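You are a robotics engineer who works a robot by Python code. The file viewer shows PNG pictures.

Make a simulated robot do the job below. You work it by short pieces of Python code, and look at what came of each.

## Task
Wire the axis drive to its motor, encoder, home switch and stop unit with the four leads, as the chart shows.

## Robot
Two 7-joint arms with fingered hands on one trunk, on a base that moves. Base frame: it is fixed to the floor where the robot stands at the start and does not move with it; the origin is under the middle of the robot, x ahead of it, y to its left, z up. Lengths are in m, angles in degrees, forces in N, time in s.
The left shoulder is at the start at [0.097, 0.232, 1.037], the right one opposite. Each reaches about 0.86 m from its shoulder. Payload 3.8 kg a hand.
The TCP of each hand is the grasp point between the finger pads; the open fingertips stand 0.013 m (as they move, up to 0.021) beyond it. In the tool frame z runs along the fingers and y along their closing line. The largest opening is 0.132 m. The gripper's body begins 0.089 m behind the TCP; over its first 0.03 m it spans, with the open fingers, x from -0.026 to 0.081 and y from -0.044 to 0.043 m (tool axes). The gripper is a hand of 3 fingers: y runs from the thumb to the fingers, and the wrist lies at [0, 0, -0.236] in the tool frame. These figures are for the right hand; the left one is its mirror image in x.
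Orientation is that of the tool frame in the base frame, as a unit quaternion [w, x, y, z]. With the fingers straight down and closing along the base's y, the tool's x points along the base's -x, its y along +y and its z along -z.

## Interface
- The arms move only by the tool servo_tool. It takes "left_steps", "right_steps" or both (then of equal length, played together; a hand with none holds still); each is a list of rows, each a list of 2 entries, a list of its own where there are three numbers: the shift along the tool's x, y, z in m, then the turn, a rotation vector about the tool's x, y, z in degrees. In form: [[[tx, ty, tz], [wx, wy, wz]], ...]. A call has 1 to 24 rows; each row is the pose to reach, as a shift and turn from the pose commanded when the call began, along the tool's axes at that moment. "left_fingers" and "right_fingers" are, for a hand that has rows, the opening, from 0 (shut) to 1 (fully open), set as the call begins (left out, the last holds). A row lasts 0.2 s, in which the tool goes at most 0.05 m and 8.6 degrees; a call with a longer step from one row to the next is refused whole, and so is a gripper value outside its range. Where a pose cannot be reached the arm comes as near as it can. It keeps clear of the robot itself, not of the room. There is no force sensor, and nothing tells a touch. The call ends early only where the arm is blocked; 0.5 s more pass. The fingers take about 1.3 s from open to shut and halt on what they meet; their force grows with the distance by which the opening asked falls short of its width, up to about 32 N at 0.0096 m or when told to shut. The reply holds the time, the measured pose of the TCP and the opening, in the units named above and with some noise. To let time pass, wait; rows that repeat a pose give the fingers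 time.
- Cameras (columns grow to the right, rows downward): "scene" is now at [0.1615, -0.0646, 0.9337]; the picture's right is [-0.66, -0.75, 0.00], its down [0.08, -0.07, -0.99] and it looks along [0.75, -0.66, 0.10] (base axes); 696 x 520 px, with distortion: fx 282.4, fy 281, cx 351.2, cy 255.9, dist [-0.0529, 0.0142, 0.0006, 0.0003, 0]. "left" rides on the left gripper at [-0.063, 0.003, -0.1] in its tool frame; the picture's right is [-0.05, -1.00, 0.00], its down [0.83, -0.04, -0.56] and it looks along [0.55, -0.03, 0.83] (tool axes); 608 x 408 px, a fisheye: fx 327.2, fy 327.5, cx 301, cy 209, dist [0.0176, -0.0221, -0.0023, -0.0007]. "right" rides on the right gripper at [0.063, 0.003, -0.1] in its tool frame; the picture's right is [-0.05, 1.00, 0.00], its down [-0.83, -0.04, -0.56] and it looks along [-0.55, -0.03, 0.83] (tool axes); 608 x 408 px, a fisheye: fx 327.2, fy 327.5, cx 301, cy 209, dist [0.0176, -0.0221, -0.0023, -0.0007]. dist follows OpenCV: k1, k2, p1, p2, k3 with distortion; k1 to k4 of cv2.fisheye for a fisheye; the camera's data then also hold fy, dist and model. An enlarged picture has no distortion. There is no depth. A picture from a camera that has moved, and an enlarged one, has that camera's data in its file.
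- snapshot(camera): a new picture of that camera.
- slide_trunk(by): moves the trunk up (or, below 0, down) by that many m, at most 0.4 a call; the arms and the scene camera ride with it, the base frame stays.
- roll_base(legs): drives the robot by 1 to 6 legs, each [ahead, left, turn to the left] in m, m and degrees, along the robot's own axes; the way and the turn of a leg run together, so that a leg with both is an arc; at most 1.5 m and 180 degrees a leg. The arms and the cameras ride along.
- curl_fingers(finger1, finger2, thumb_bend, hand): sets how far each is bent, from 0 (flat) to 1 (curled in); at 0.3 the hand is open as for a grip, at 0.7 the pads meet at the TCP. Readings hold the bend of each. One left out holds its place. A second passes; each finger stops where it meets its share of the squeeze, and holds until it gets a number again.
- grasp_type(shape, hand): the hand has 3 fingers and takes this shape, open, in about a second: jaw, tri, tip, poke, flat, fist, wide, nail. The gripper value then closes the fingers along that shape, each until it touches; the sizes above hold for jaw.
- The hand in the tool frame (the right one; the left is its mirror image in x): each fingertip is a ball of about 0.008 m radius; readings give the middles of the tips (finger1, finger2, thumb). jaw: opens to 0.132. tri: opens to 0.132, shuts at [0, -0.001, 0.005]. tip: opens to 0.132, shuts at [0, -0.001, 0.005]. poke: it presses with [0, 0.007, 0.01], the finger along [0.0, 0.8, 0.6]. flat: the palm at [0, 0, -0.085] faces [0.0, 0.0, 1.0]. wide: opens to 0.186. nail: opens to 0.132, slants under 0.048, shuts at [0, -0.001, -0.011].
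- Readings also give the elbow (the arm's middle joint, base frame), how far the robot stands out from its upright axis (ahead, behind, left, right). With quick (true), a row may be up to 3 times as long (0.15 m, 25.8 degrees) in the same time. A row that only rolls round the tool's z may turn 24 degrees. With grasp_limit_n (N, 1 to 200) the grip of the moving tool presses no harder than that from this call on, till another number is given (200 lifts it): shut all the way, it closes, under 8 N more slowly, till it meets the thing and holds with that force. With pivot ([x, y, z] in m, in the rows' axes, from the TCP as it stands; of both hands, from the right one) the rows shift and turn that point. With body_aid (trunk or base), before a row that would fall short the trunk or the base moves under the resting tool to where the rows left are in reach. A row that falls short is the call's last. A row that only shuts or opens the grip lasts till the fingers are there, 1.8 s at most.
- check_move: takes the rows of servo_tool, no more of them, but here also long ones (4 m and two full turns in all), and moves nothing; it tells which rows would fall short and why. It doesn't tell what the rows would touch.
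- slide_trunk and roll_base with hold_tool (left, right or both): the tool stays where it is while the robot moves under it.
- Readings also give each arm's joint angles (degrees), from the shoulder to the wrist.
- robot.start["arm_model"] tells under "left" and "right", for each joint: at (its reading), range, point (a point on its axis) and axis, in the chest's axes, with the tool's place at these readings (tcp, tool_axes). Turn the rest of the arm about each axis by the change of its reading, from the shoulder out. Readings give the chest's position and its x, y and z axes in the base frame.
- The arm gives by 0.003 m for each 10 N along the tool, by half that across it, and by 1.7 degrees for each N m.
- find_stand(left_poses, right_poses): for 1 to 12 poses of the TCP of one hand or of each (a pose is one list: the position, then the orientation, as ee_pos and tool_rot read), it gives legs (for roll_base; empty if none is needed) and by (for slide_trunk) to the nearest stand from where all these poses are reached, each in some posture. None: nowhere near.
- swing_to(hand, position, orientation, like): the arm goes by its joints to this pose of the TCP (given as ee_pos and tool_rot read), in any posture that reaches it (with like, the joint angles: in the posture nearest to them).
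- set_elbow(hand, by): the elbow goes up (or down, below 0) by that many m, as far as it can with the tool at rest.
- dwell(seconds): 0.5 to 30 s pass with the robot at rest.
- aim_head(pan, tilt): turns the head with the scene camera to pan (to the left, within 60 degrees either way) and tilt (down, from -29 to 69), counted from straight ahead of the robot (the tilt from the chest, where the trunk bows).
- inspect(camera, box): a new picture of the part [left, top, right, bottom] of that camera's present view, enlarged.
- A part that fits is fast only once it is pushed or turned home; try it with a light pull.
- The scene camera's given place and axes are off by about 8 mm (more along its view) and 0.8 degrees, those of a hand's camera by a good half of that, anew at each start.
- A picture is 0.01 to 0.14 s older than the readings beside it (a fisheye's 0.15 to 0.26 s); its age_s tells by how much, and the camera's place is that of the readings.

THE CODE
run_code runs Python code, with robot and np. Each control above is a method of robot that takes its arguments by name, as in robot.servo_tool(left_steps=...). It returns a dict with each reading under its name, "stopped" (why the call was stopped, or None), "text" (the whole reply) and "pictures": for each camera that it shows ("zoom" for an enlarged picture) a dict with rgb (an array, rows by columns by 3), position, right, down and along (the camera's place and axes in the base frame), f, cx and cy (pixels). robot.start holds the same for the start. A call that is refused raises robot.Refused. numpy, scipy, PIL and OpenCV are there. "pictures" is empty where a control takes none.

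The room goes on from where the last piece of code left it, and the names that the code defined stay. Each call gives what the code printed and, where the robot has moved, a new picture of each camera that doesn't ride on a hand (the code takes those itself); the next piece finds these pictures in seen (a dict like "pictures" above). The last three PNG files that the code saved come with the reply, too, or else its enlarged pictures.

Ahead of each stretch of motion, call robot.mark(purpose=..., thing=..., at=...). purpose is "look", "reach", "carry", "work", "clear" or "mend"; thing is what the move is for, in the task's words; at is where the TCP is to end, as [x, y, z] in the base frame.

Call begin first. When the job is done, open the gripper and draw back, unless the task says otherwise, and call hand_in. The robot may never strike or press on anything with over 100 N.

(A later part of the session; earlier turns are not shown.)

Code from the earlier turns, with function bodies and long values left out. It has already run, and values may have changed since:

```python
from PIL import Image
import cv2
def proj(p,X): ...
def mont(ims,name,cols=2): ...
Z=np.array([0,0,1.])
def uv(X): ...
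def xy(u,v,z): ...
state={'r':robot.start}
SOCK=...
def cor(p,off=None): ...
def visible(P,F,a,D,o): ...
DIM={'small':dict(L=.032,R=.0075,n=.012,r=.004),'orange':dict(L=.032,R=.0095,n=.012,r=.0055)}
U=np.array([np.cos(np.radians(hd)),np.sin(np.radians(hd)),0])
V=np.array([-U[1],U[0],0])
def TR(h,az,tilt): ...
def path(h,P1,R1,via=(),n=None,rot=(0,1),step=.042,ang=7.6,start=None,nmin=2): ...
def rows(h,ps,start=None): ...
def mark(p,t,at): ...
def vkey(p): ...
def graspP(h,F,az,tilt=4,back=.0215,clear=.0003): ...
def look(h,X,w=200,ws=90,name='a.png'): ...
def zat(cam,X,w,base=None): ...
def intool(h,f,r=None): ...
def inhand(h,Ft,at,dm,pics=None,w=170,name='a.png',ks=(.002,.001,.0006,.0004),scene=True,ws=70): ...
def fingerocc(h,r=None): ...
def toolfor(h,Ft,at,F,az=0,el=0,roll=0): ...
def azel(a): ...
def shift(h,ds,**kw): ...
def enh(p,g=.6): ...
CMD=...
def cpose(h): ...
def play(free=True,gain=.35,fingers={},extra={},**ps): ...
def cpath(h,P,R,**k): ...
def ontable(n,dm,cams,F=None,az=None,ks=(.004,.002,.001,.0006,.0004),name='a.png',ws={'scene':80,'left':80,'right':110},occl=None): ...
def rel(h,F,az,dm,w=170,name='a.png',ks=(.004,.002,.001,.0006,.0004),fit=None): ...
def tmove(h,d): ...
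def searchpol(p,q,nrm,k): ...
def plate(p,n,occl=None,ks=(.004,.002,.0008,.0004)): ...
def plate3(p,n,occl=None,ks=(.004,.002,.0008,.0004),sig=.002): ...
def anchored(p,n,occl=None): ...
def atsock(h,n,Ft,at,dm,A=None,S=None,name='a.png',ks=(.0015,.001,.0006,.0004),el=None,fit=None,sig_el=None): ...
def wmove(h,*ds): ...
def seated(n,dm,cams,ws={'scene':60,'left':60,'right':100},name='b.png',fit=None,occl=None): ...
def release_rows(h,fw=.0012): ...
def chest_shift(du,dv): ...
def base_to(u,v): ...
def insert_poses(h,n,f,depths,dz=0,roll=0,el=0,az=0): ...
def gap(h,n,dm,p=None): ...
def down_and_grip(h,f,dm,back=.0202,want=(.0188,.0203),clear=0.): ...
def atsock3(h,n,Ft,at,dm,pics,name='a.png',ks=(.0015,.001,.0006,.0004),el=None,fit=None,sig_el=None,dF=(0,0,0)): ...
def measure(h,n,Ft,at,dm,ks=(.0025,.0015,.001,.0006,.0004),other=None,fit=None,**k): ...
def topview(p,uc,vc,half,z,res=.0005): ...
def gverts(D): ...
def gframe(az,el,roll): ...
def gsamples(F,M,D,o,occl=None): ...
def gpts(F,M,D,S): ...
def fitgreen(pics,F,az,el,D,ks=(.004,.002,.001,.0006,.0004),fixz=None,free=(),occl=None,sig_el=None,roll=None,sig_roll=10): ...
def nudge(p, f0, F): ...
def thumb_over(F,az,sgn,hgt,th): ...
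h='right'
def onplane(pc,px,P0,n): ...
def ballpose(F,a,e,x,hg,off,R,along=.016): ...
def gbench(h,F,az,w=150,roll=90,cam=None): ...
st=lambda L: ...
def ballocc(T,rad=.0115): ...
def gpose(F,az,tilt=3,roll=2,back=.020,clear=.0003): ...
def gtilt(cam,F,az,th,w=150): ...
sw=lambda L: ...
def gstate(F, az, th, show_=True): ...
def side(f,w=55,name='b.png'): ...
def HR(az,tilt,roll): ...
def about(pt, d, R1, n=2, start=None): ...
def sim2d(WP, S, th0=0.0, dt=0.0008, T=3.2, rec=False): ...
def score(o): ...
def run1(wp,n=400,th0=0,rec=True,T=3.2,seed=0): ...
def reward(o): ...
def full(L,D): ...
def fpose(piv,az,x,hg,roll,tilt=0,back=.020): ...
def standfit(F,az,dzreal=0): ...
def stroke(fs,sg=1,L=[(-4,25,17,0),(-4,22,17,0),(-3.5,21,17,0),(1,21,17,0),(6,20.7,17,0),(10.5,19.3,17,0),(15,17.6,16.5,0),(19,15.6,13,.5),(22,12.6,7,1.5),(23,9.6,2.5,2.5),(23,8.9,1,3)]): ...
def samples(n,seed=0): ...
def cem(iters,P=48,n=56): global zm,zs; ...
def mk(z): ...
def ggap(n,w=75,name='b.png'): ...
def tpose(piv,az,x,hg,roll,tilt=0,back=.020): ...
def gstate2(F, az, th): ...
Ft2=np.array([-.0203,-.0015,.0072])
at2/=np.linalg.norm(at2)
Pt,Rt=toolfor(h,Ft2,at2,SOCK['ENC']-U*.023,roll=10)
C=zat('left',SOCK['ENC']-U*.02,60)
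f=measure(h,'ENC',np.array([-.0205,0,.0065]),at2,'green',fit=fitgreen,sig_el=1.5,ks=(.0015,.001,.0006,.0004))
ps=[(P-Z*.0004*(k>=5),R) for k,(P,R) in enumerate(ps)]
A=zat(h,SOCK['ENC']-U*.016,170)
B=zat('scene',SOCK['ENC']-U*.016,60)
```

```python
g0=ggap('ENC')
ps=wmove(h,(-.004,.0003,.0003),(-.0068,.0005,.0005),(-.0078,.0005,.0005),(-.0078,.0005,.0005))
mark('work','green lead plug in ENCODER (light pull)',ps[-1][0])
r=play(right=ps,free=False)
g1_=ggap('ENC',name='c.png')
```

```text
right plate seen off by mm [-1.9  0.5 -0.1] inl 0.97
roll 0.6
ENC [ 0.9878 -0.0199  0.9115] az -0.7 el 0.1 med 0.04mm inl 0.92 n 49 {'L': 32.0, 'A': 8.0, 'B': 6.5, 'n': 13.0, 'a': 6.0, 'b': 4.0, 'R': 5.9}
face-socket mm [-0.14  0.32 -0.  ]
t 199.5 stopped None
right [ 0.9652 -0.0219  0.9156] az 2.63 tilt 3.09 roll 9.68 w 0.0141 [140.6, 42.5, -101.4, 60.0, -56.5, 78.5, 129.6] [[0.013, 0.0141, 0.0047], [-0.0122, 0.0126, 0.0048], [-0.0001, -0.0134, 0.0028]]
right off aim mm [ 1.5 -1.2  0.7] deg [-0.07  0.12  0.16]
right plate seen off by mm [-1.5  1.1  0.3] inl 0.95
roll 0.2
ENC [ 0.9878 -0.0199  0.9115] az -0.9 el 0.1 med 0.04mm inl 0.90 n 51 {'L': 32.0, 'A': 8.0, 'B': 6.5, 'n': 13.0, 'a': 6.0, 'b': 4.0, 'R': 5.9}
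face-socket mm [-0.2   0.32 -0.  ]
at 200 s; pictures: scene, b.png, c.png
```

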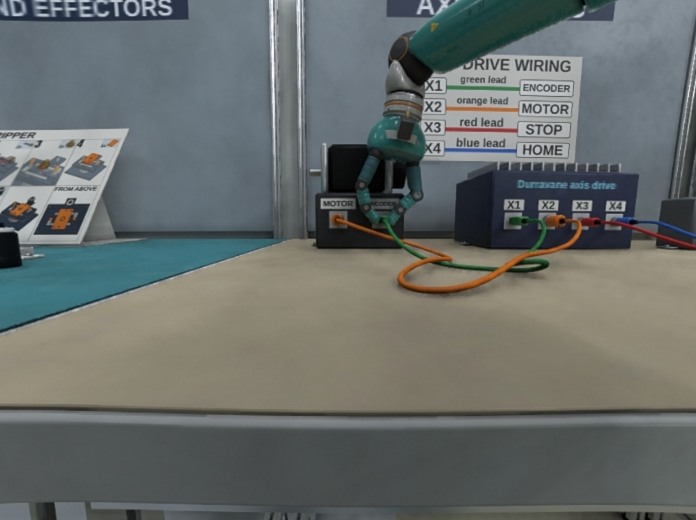

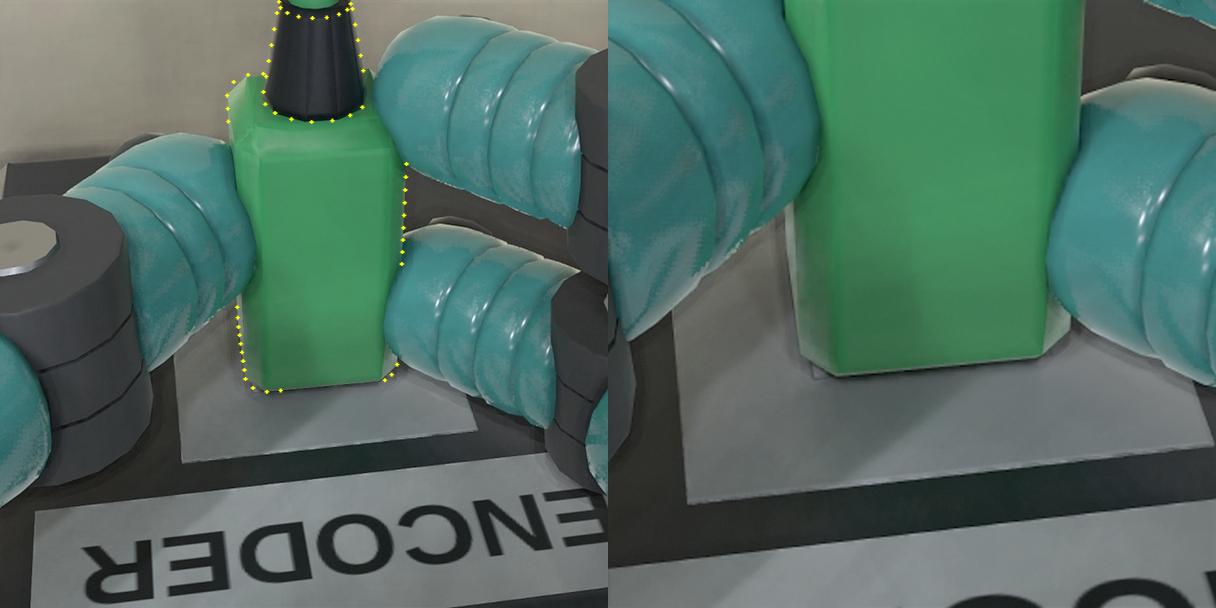

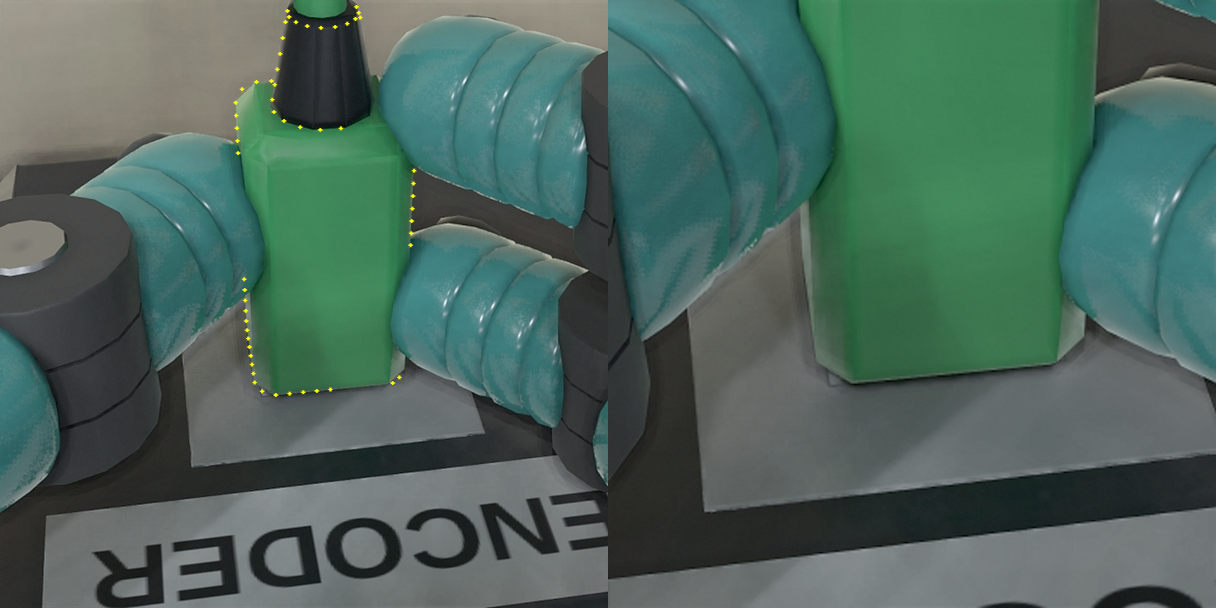

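```python
p1=release_rows(h,.0015);p1+=[(p1[-1][0]+xy(-.016,-.003,.014),p1[-1][1])]
Pe=xy(.79,-.13,1.02);Re=TR(h,0,0)
p2=path(h,Pe,Re,via=[p1[-1][0]+xy(-.05,-.015,.04)],start=p1[-1],step=.045)
t=robot.check_move(right_steps=rows(h,p1+p2,CMD[h]))['text'];assert 'every row is in reach' in t,t
mark('clear','green lead plug in ENCODER',Pe)
r=play(right=p1,fingers={'right':.2},free=False)
r=play(right=p2+[p2[-1]],fingers={'right':.9})
S0=robot.snapshot(camera='right')['pictures']['right'];Image.fromarray(S0['rgb']).save('b.png')
```

```text
t 201.0 stopped None
right [ 0.9402 -0.0249  0.95  ] az 2.62 tilt 3.20 roll 9.70 w 0.0263 [144.5, 46.5, -100.6, 66.4, -55.9, 80.3, 133.0] [[0.0121, 0.0209, 0.0049], [-0.0125, 0.0204, 0.0052], [-0.0008, -0.0219, 0.005]]
right off aim mm [ 0.  -1.2 -0.9] deg [-0.09  0.01  0.16]
t 202.9 stopped None
right [ 0.7912 -0.128   1.0212] az -0.06 tilt -0.14 roll 0.09 w 0.1185 [158.6, 69.8, -99.8, 101.0, -55.0, 93.3, 150.5] [[0.012, 0.0669, 0.0047], [-0.0118, 0.0669, 0.005], [0.0, -0.0695, 0.0041]]
right off aim mm [1.2 2.  1.2] deg [-0.09  0.14  0.06]
at 203 s; pictures: scene, b.png
```

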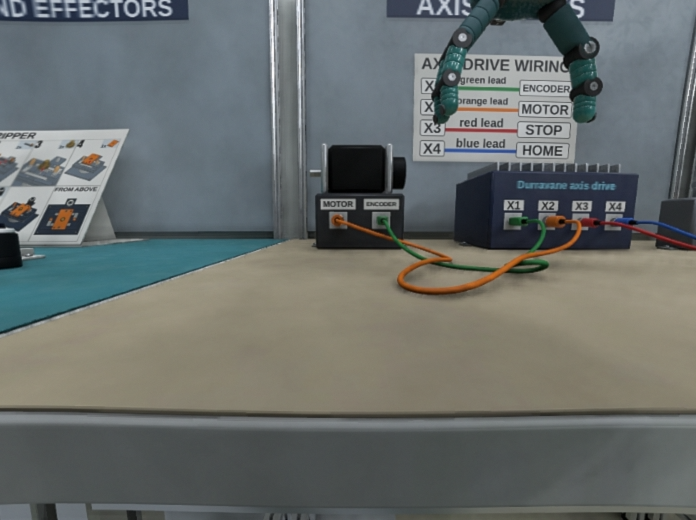

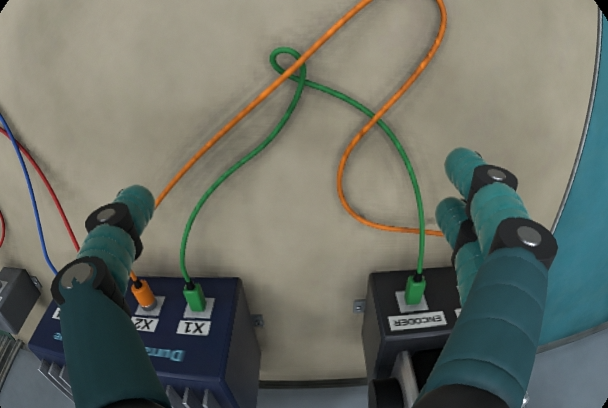

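```python
ims=[]
for c,n,w in [('scene','MOT',50),('scene','ENC',50),('scene','X1',50),('scene','X2',50),('scene','X3',50),('scene','X4',50)]:
    ims.append(enh(zat(c,SOCK[n]-U*.012,w),.8))
mont(ims,'a.png',3)
ims=[]
for c,n,w in [('left','MOT',50),('right','ENC',60),('right','X1',60),('right','X2',60),('right','X4',60),('right','HOME',60)]:
    try: ims.append(enh(zat(c,SOCK[n]-U*.012,w),.8))
    except Exception as e: print(c,n,str(e)[:80])
mont(ims,'b.png',3)
```

```text
at 203 s; pictures: b.png
```

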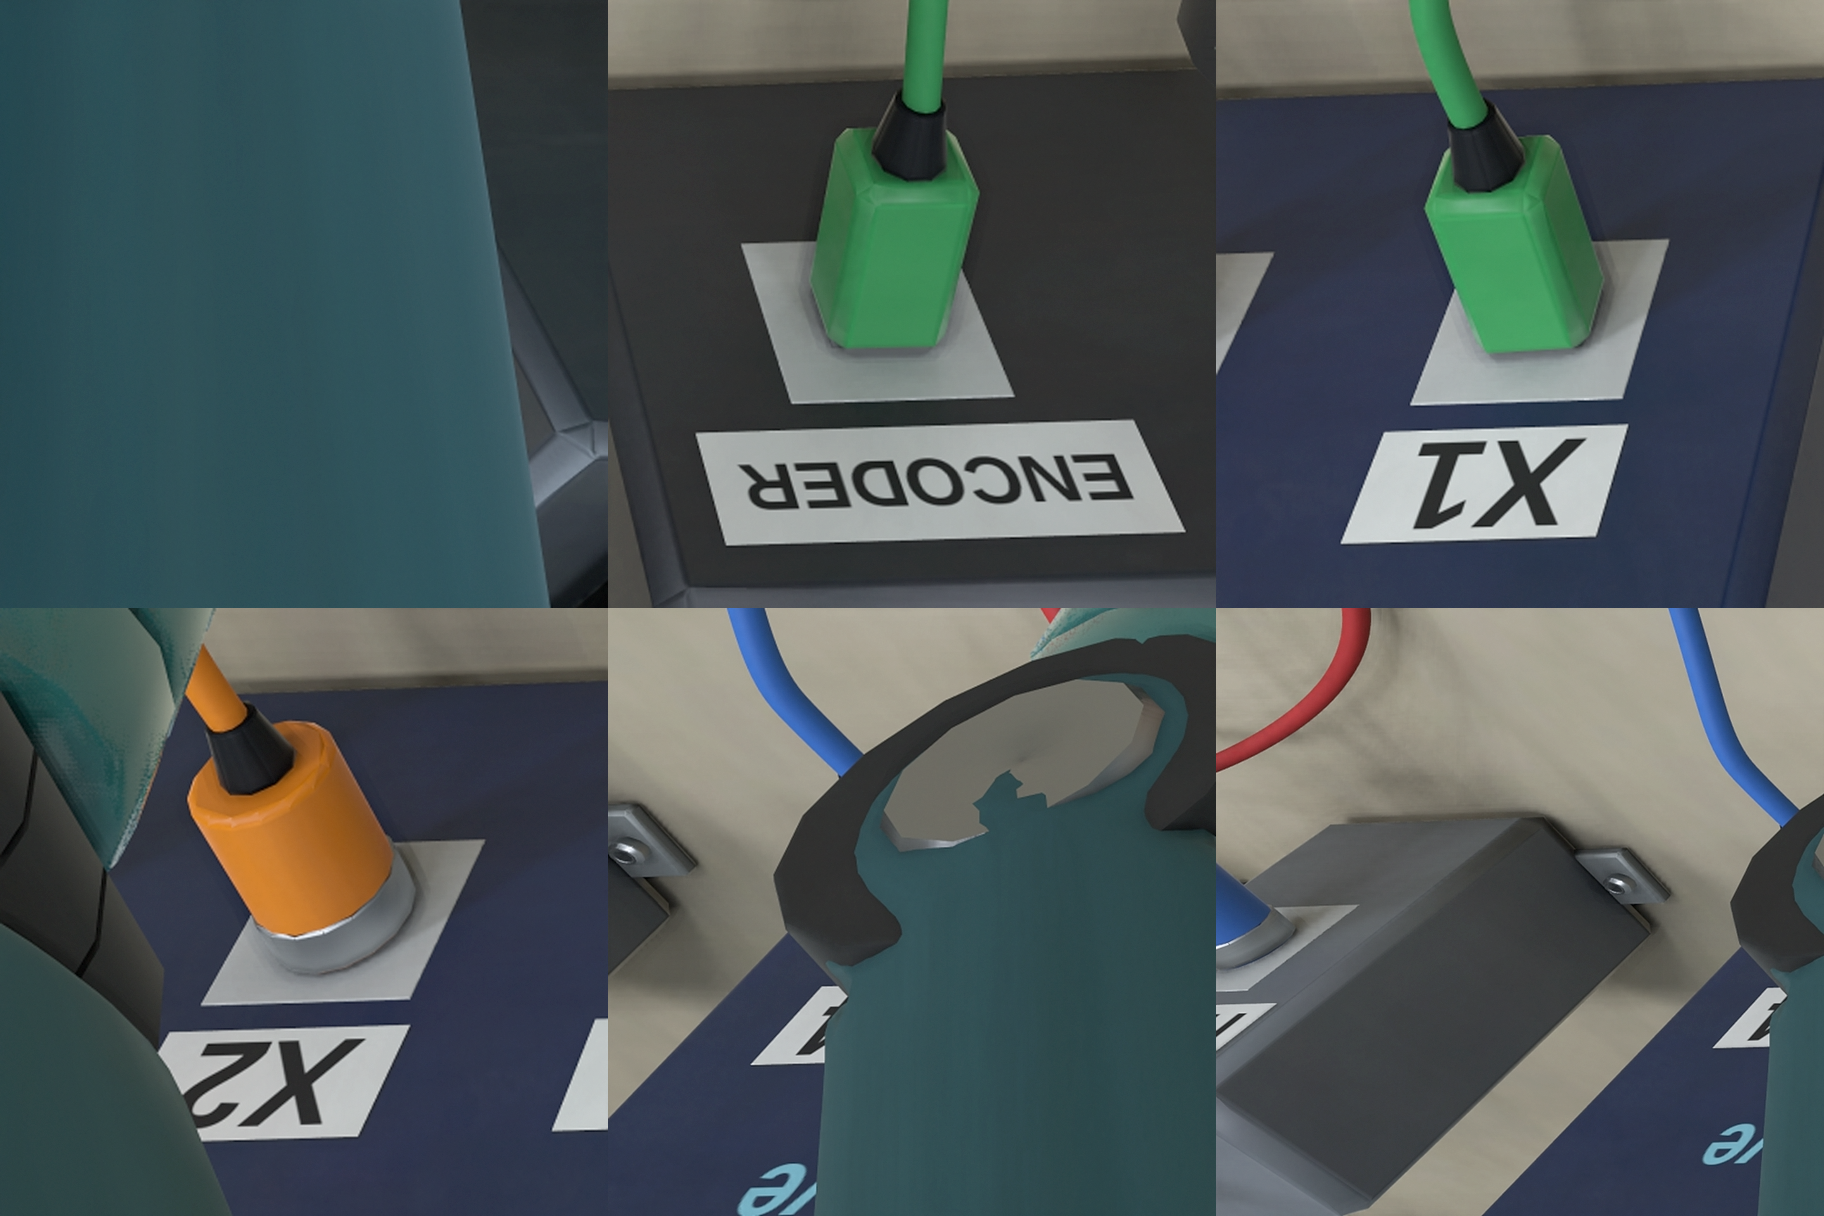

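View /workdir/runs/start0/a.png

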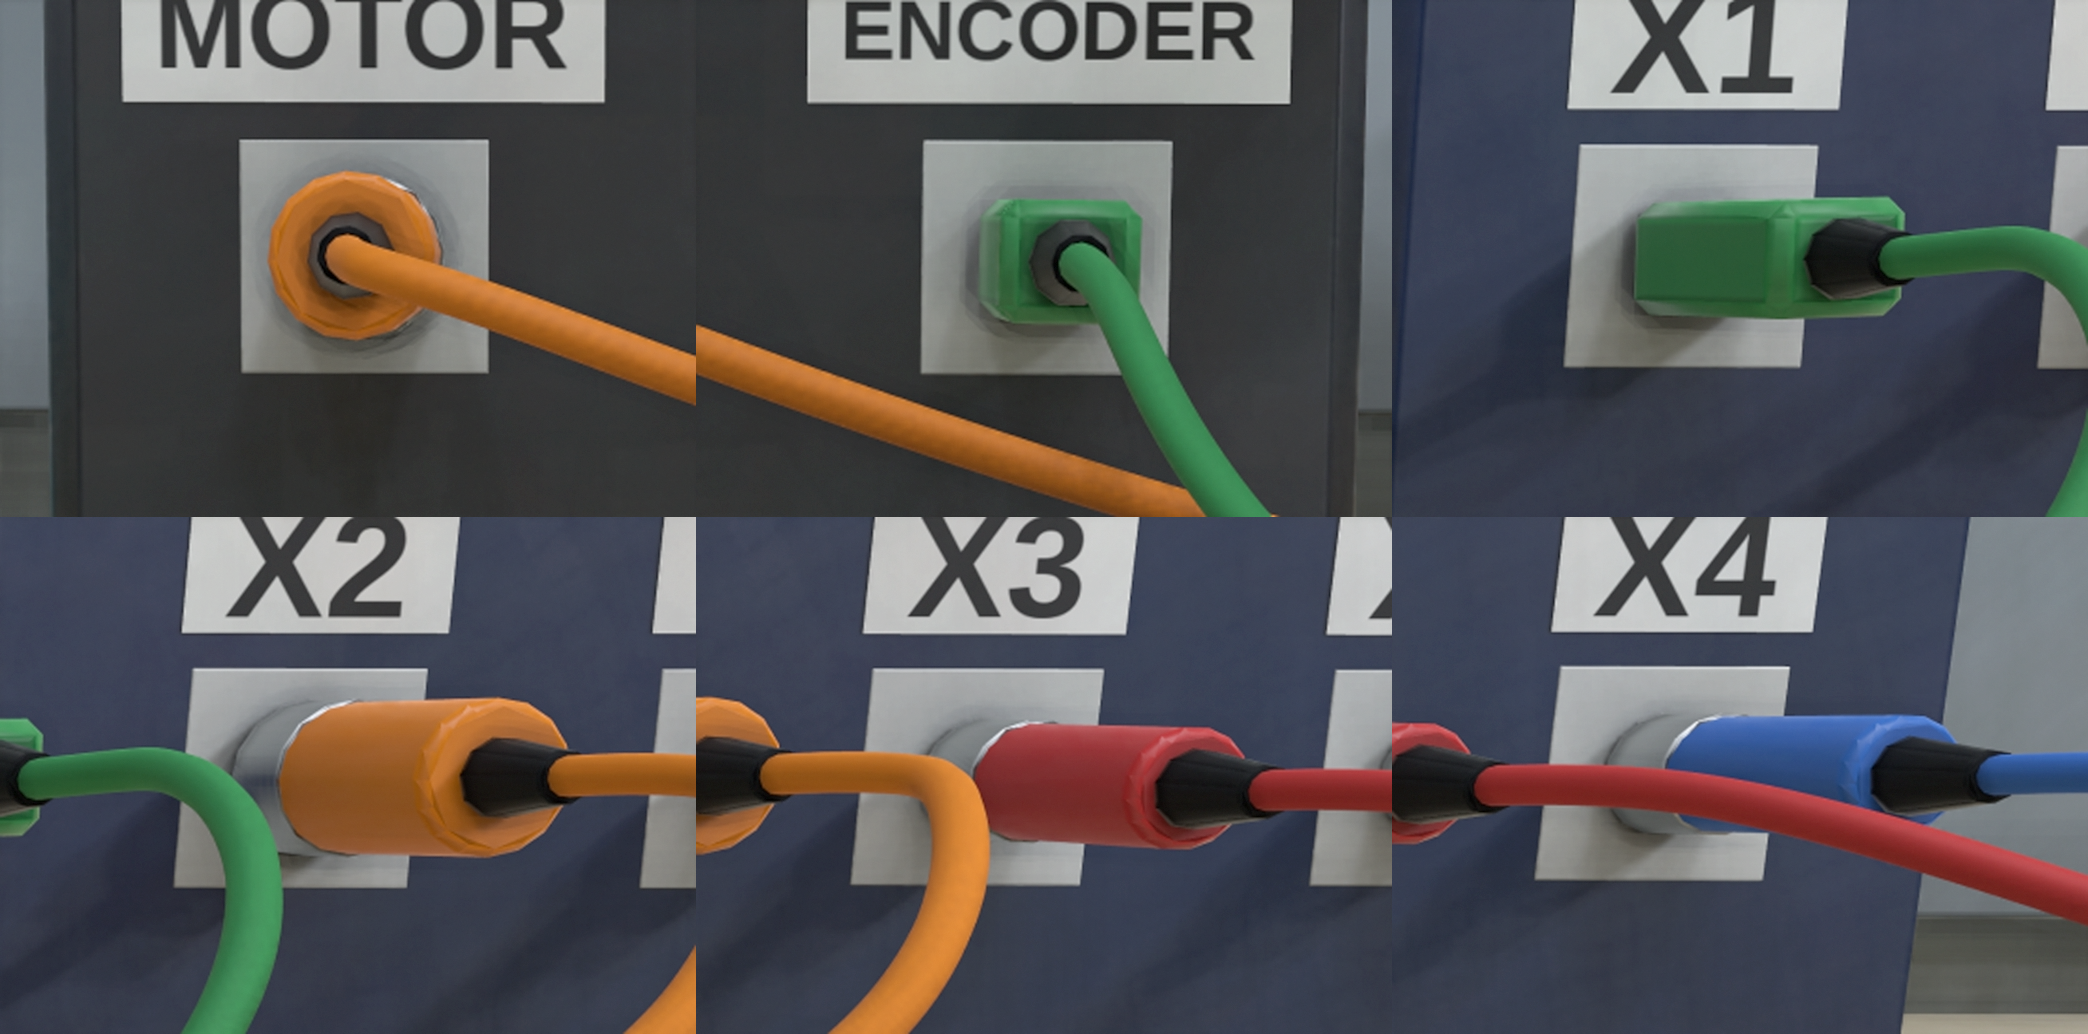

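View /workdir/runs/start0/b.png

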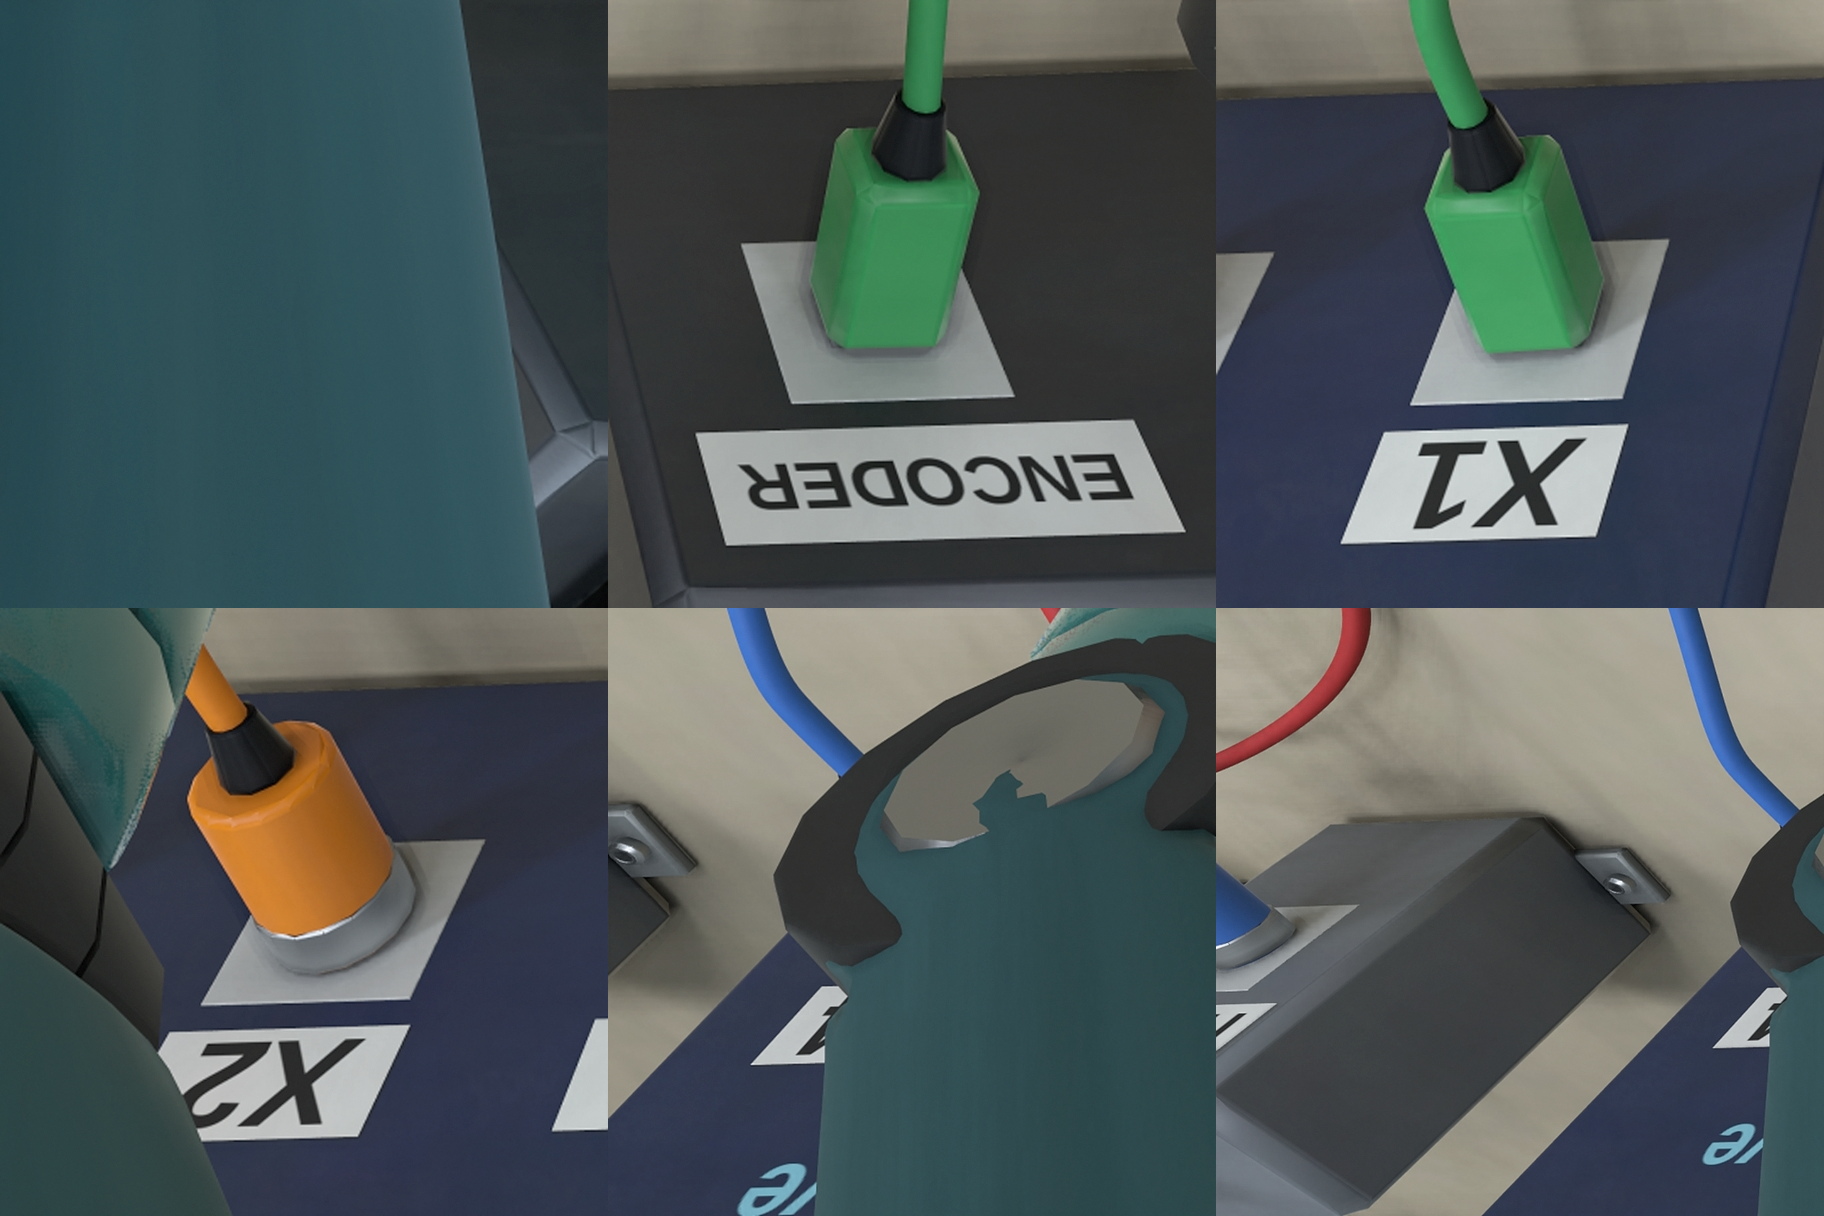

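```python
A=zat('right',SOCK['MOT']-U*.012,70);Image.fromarray(enh(A,.8)).save('a.png')
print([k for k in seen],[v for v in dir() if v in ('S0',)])
S=robot.snapshot(camera='scene')['pictures']['scene'];S['cam']='scene'
for n in ('HOME','STOP'): print(n,np.degrees(np.arctan2(*(uv(SOCK[n]-S['position'])[[1,0]]))))
```

```text
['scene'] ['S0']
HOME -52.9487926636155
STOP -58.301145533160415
at 203 s; pictures: a.png
```

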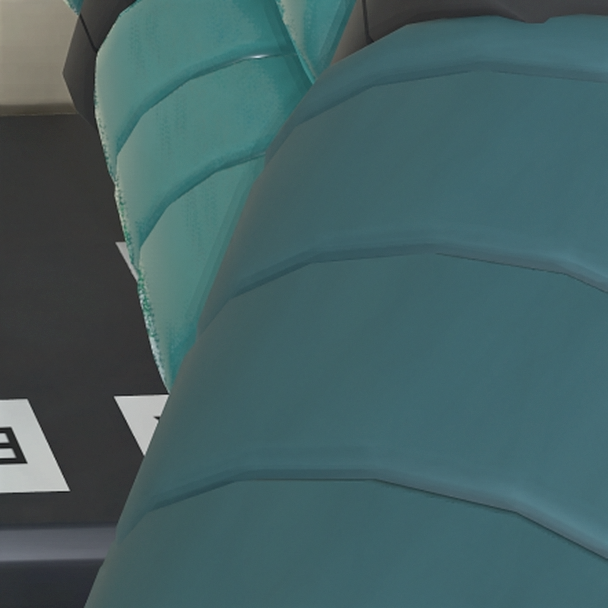

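View /workdir/runs/start0/a.png

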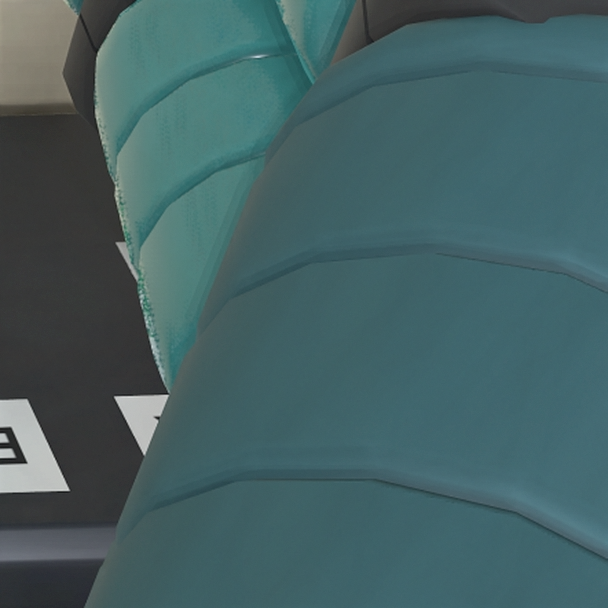

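```python
Pe=xy(.715,-.095,1.03)
mark('clear','hands clear of the leads',Pe)
ps=cpath(h,Pe,CMD[h][1]);r=play(right=ps,fingers={'right':1.0})
A=zat('right',SOCK['MOT']-U*.012,50);A2=zat('right',SOCK['ENC']-U*.012,50)
fm=seated('MOT','orange',['right','scene'],ws={'scene':60,'right':50},name='c.png')
mark('look','home switch and stop unit',Pe)
r=robot.aim_head(pan=-25,tilt=8);state['r']=r
ims=[enh(A,.8)]+[enh(zat('scene',SOCK[n]-U*.012,55),.8) for n in ('HOME','STOP')]
mont(ims,'a.png',3)
```

```text
t 204.0 stopped None
right [ 0.7151 -0.0952  1.0291] az -0.06 tilt -0.11 roll -0.02 w 0.1319 [160.9, 70.3, -92.7, 113.5, -50.4, 92.7, 164.8] [[0.012, 0.0744, 0.0053], [-0.0121, 0.0741, 0.0054], [-0.0002, -0.0758, 0.0043]]
right off aim mm [ 0.1 -0.2 -0.9] deg [0.05 0.06 0.04]
right plate seen off by mm [-3.6 -0.3  0.1] inl 1.00
scene plate seen off by mm [-1.4 -1.4  0. ] inl 1.00
Traceback (most recent call last):
  File "code169", line 5, in <module>
    fm=seated('MOT','orange',['right','scene'],ws={'scene':60,'right':50},name='c.png')
  File "code53", line 6, in seated
    f=(fit or fitplug)(pics,SOCK[n]-U*.0005,0,0,DIM[dm],ks=(.0015,.001,.0006,.0004),occl=oc,sig_el=2,fixz=SOCK[n][2]);show(n,f);print('face-socket mm',np.round(uv(f['F']-SOCK[n])*1000,2))
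  File "code15", line 56, in fitplug
    o=pc['position'];S=samples(F,a,d,o);P,T=spts(F,a,d,o,S);v=visible(P,F,a,d,o)
                       ~~~~~~~^^^^^^^^^
TypeError: samples() takes from 1 to 2 positional arguments but 4 were given
at 204 s; pictures: scene, 926_zoom.png, 928_zoom.png, 930_zoom.png
```

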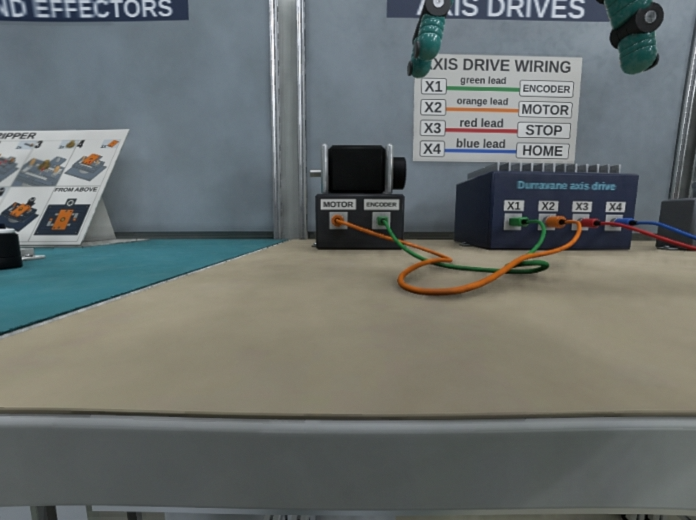

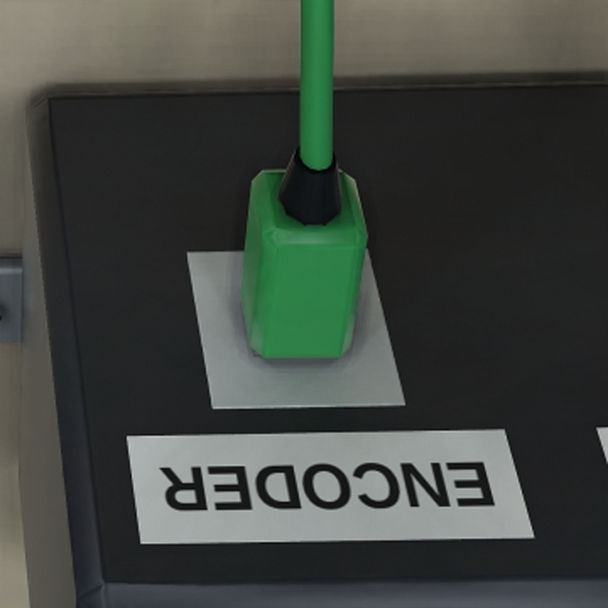

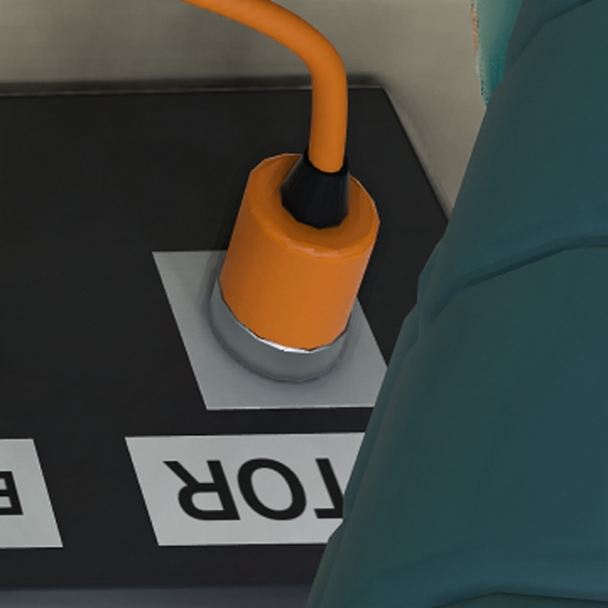

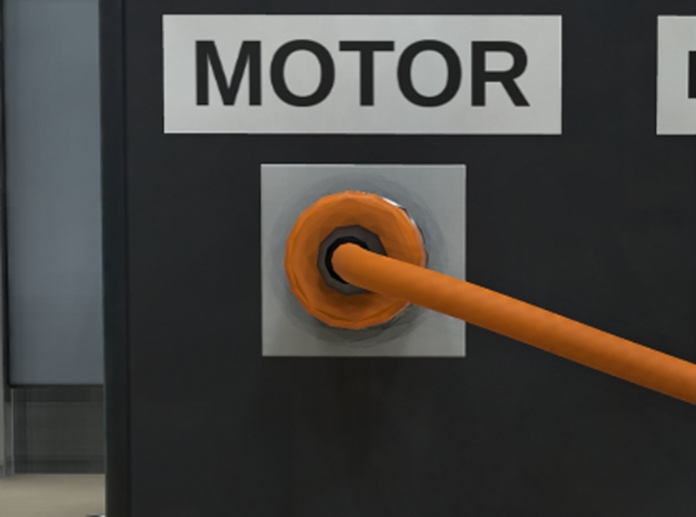

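View /workdir/runs/start0/a.png

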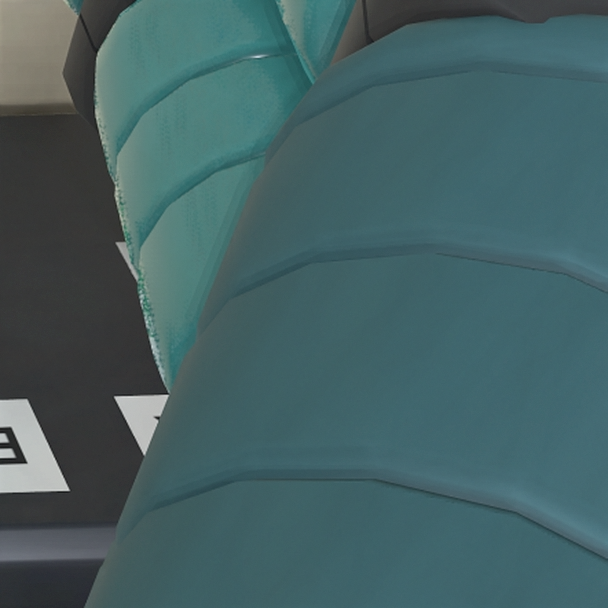

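```python
def ring(cam,n,dm,w):
    p=anchored(zat(cam,SOCK[n]-U*.012,w),n,lambda P,o:~visible(P-U*1e-4,SOCK[n],U,DIM[dm],o));pc=cor(p);im=enh(p,.8).copy();R_=DIM[dm]['R'];t=np.linspace(0,2*np.pi,36)[:,None]
    for d in (0,.032):
        for q in proj(pc,SOCK[n]-U*d+R_*(np.cos(t)*V+np.sin(t)*Z)): cv2.circle(im,(int(q[0]*8),int(q[1]*8)),10,(255,255,0),-1,cv2.LINE_AA,3)
    return im
ims=[ring('right','MOT','orange',50)]
mark('look','home switch and stop unit',Pe)
r=robot.aim_head(pan=-25,tilt=8);state['r']=r
ims+=[enh(zat('scene',SOCK[n]-U*.012,55),.8) for n in ('HOME','STOP')]
mont(ims,'d.png',3)
```

```text
right plate seen off by mm [-3.5 -0.3  0. ] inl 1.00
at 205 s; pictures: scene
```

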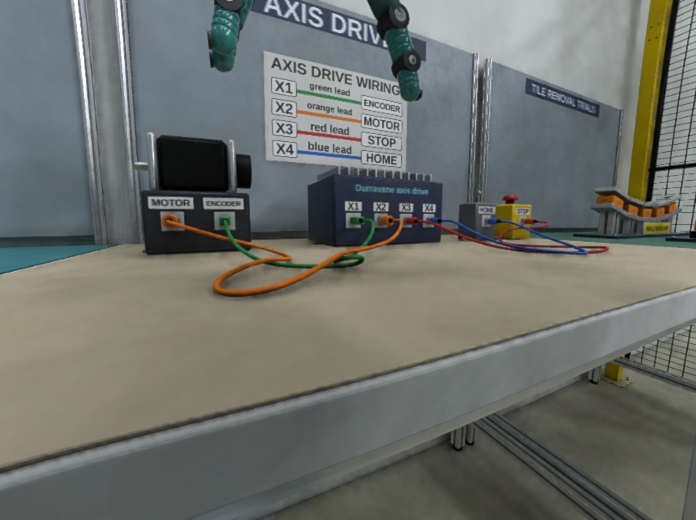

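View /workdir/runs/start0/d.png

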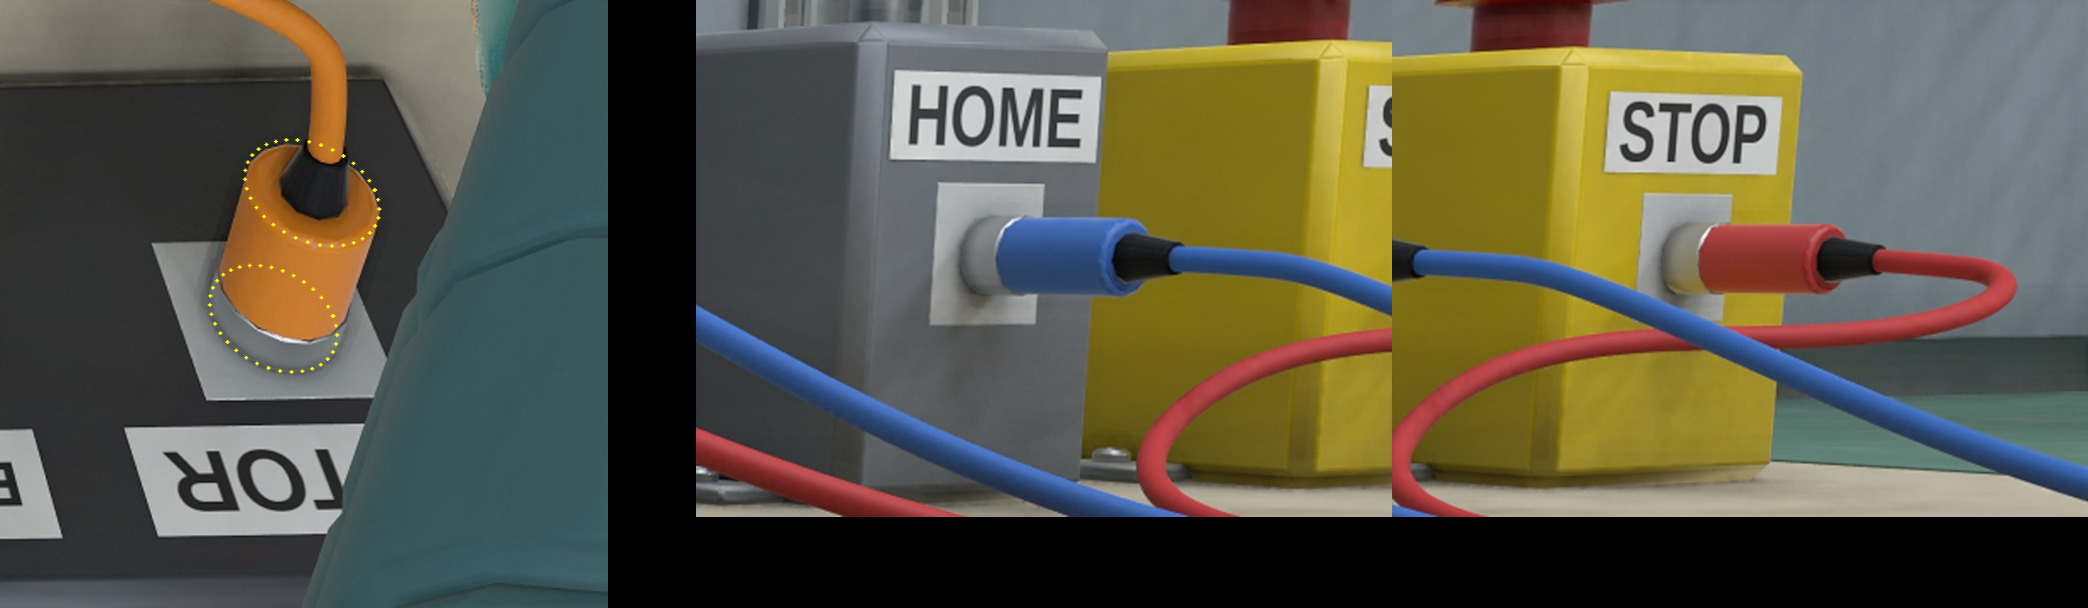

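Request:
hand_in()

```text
Handed in.
```

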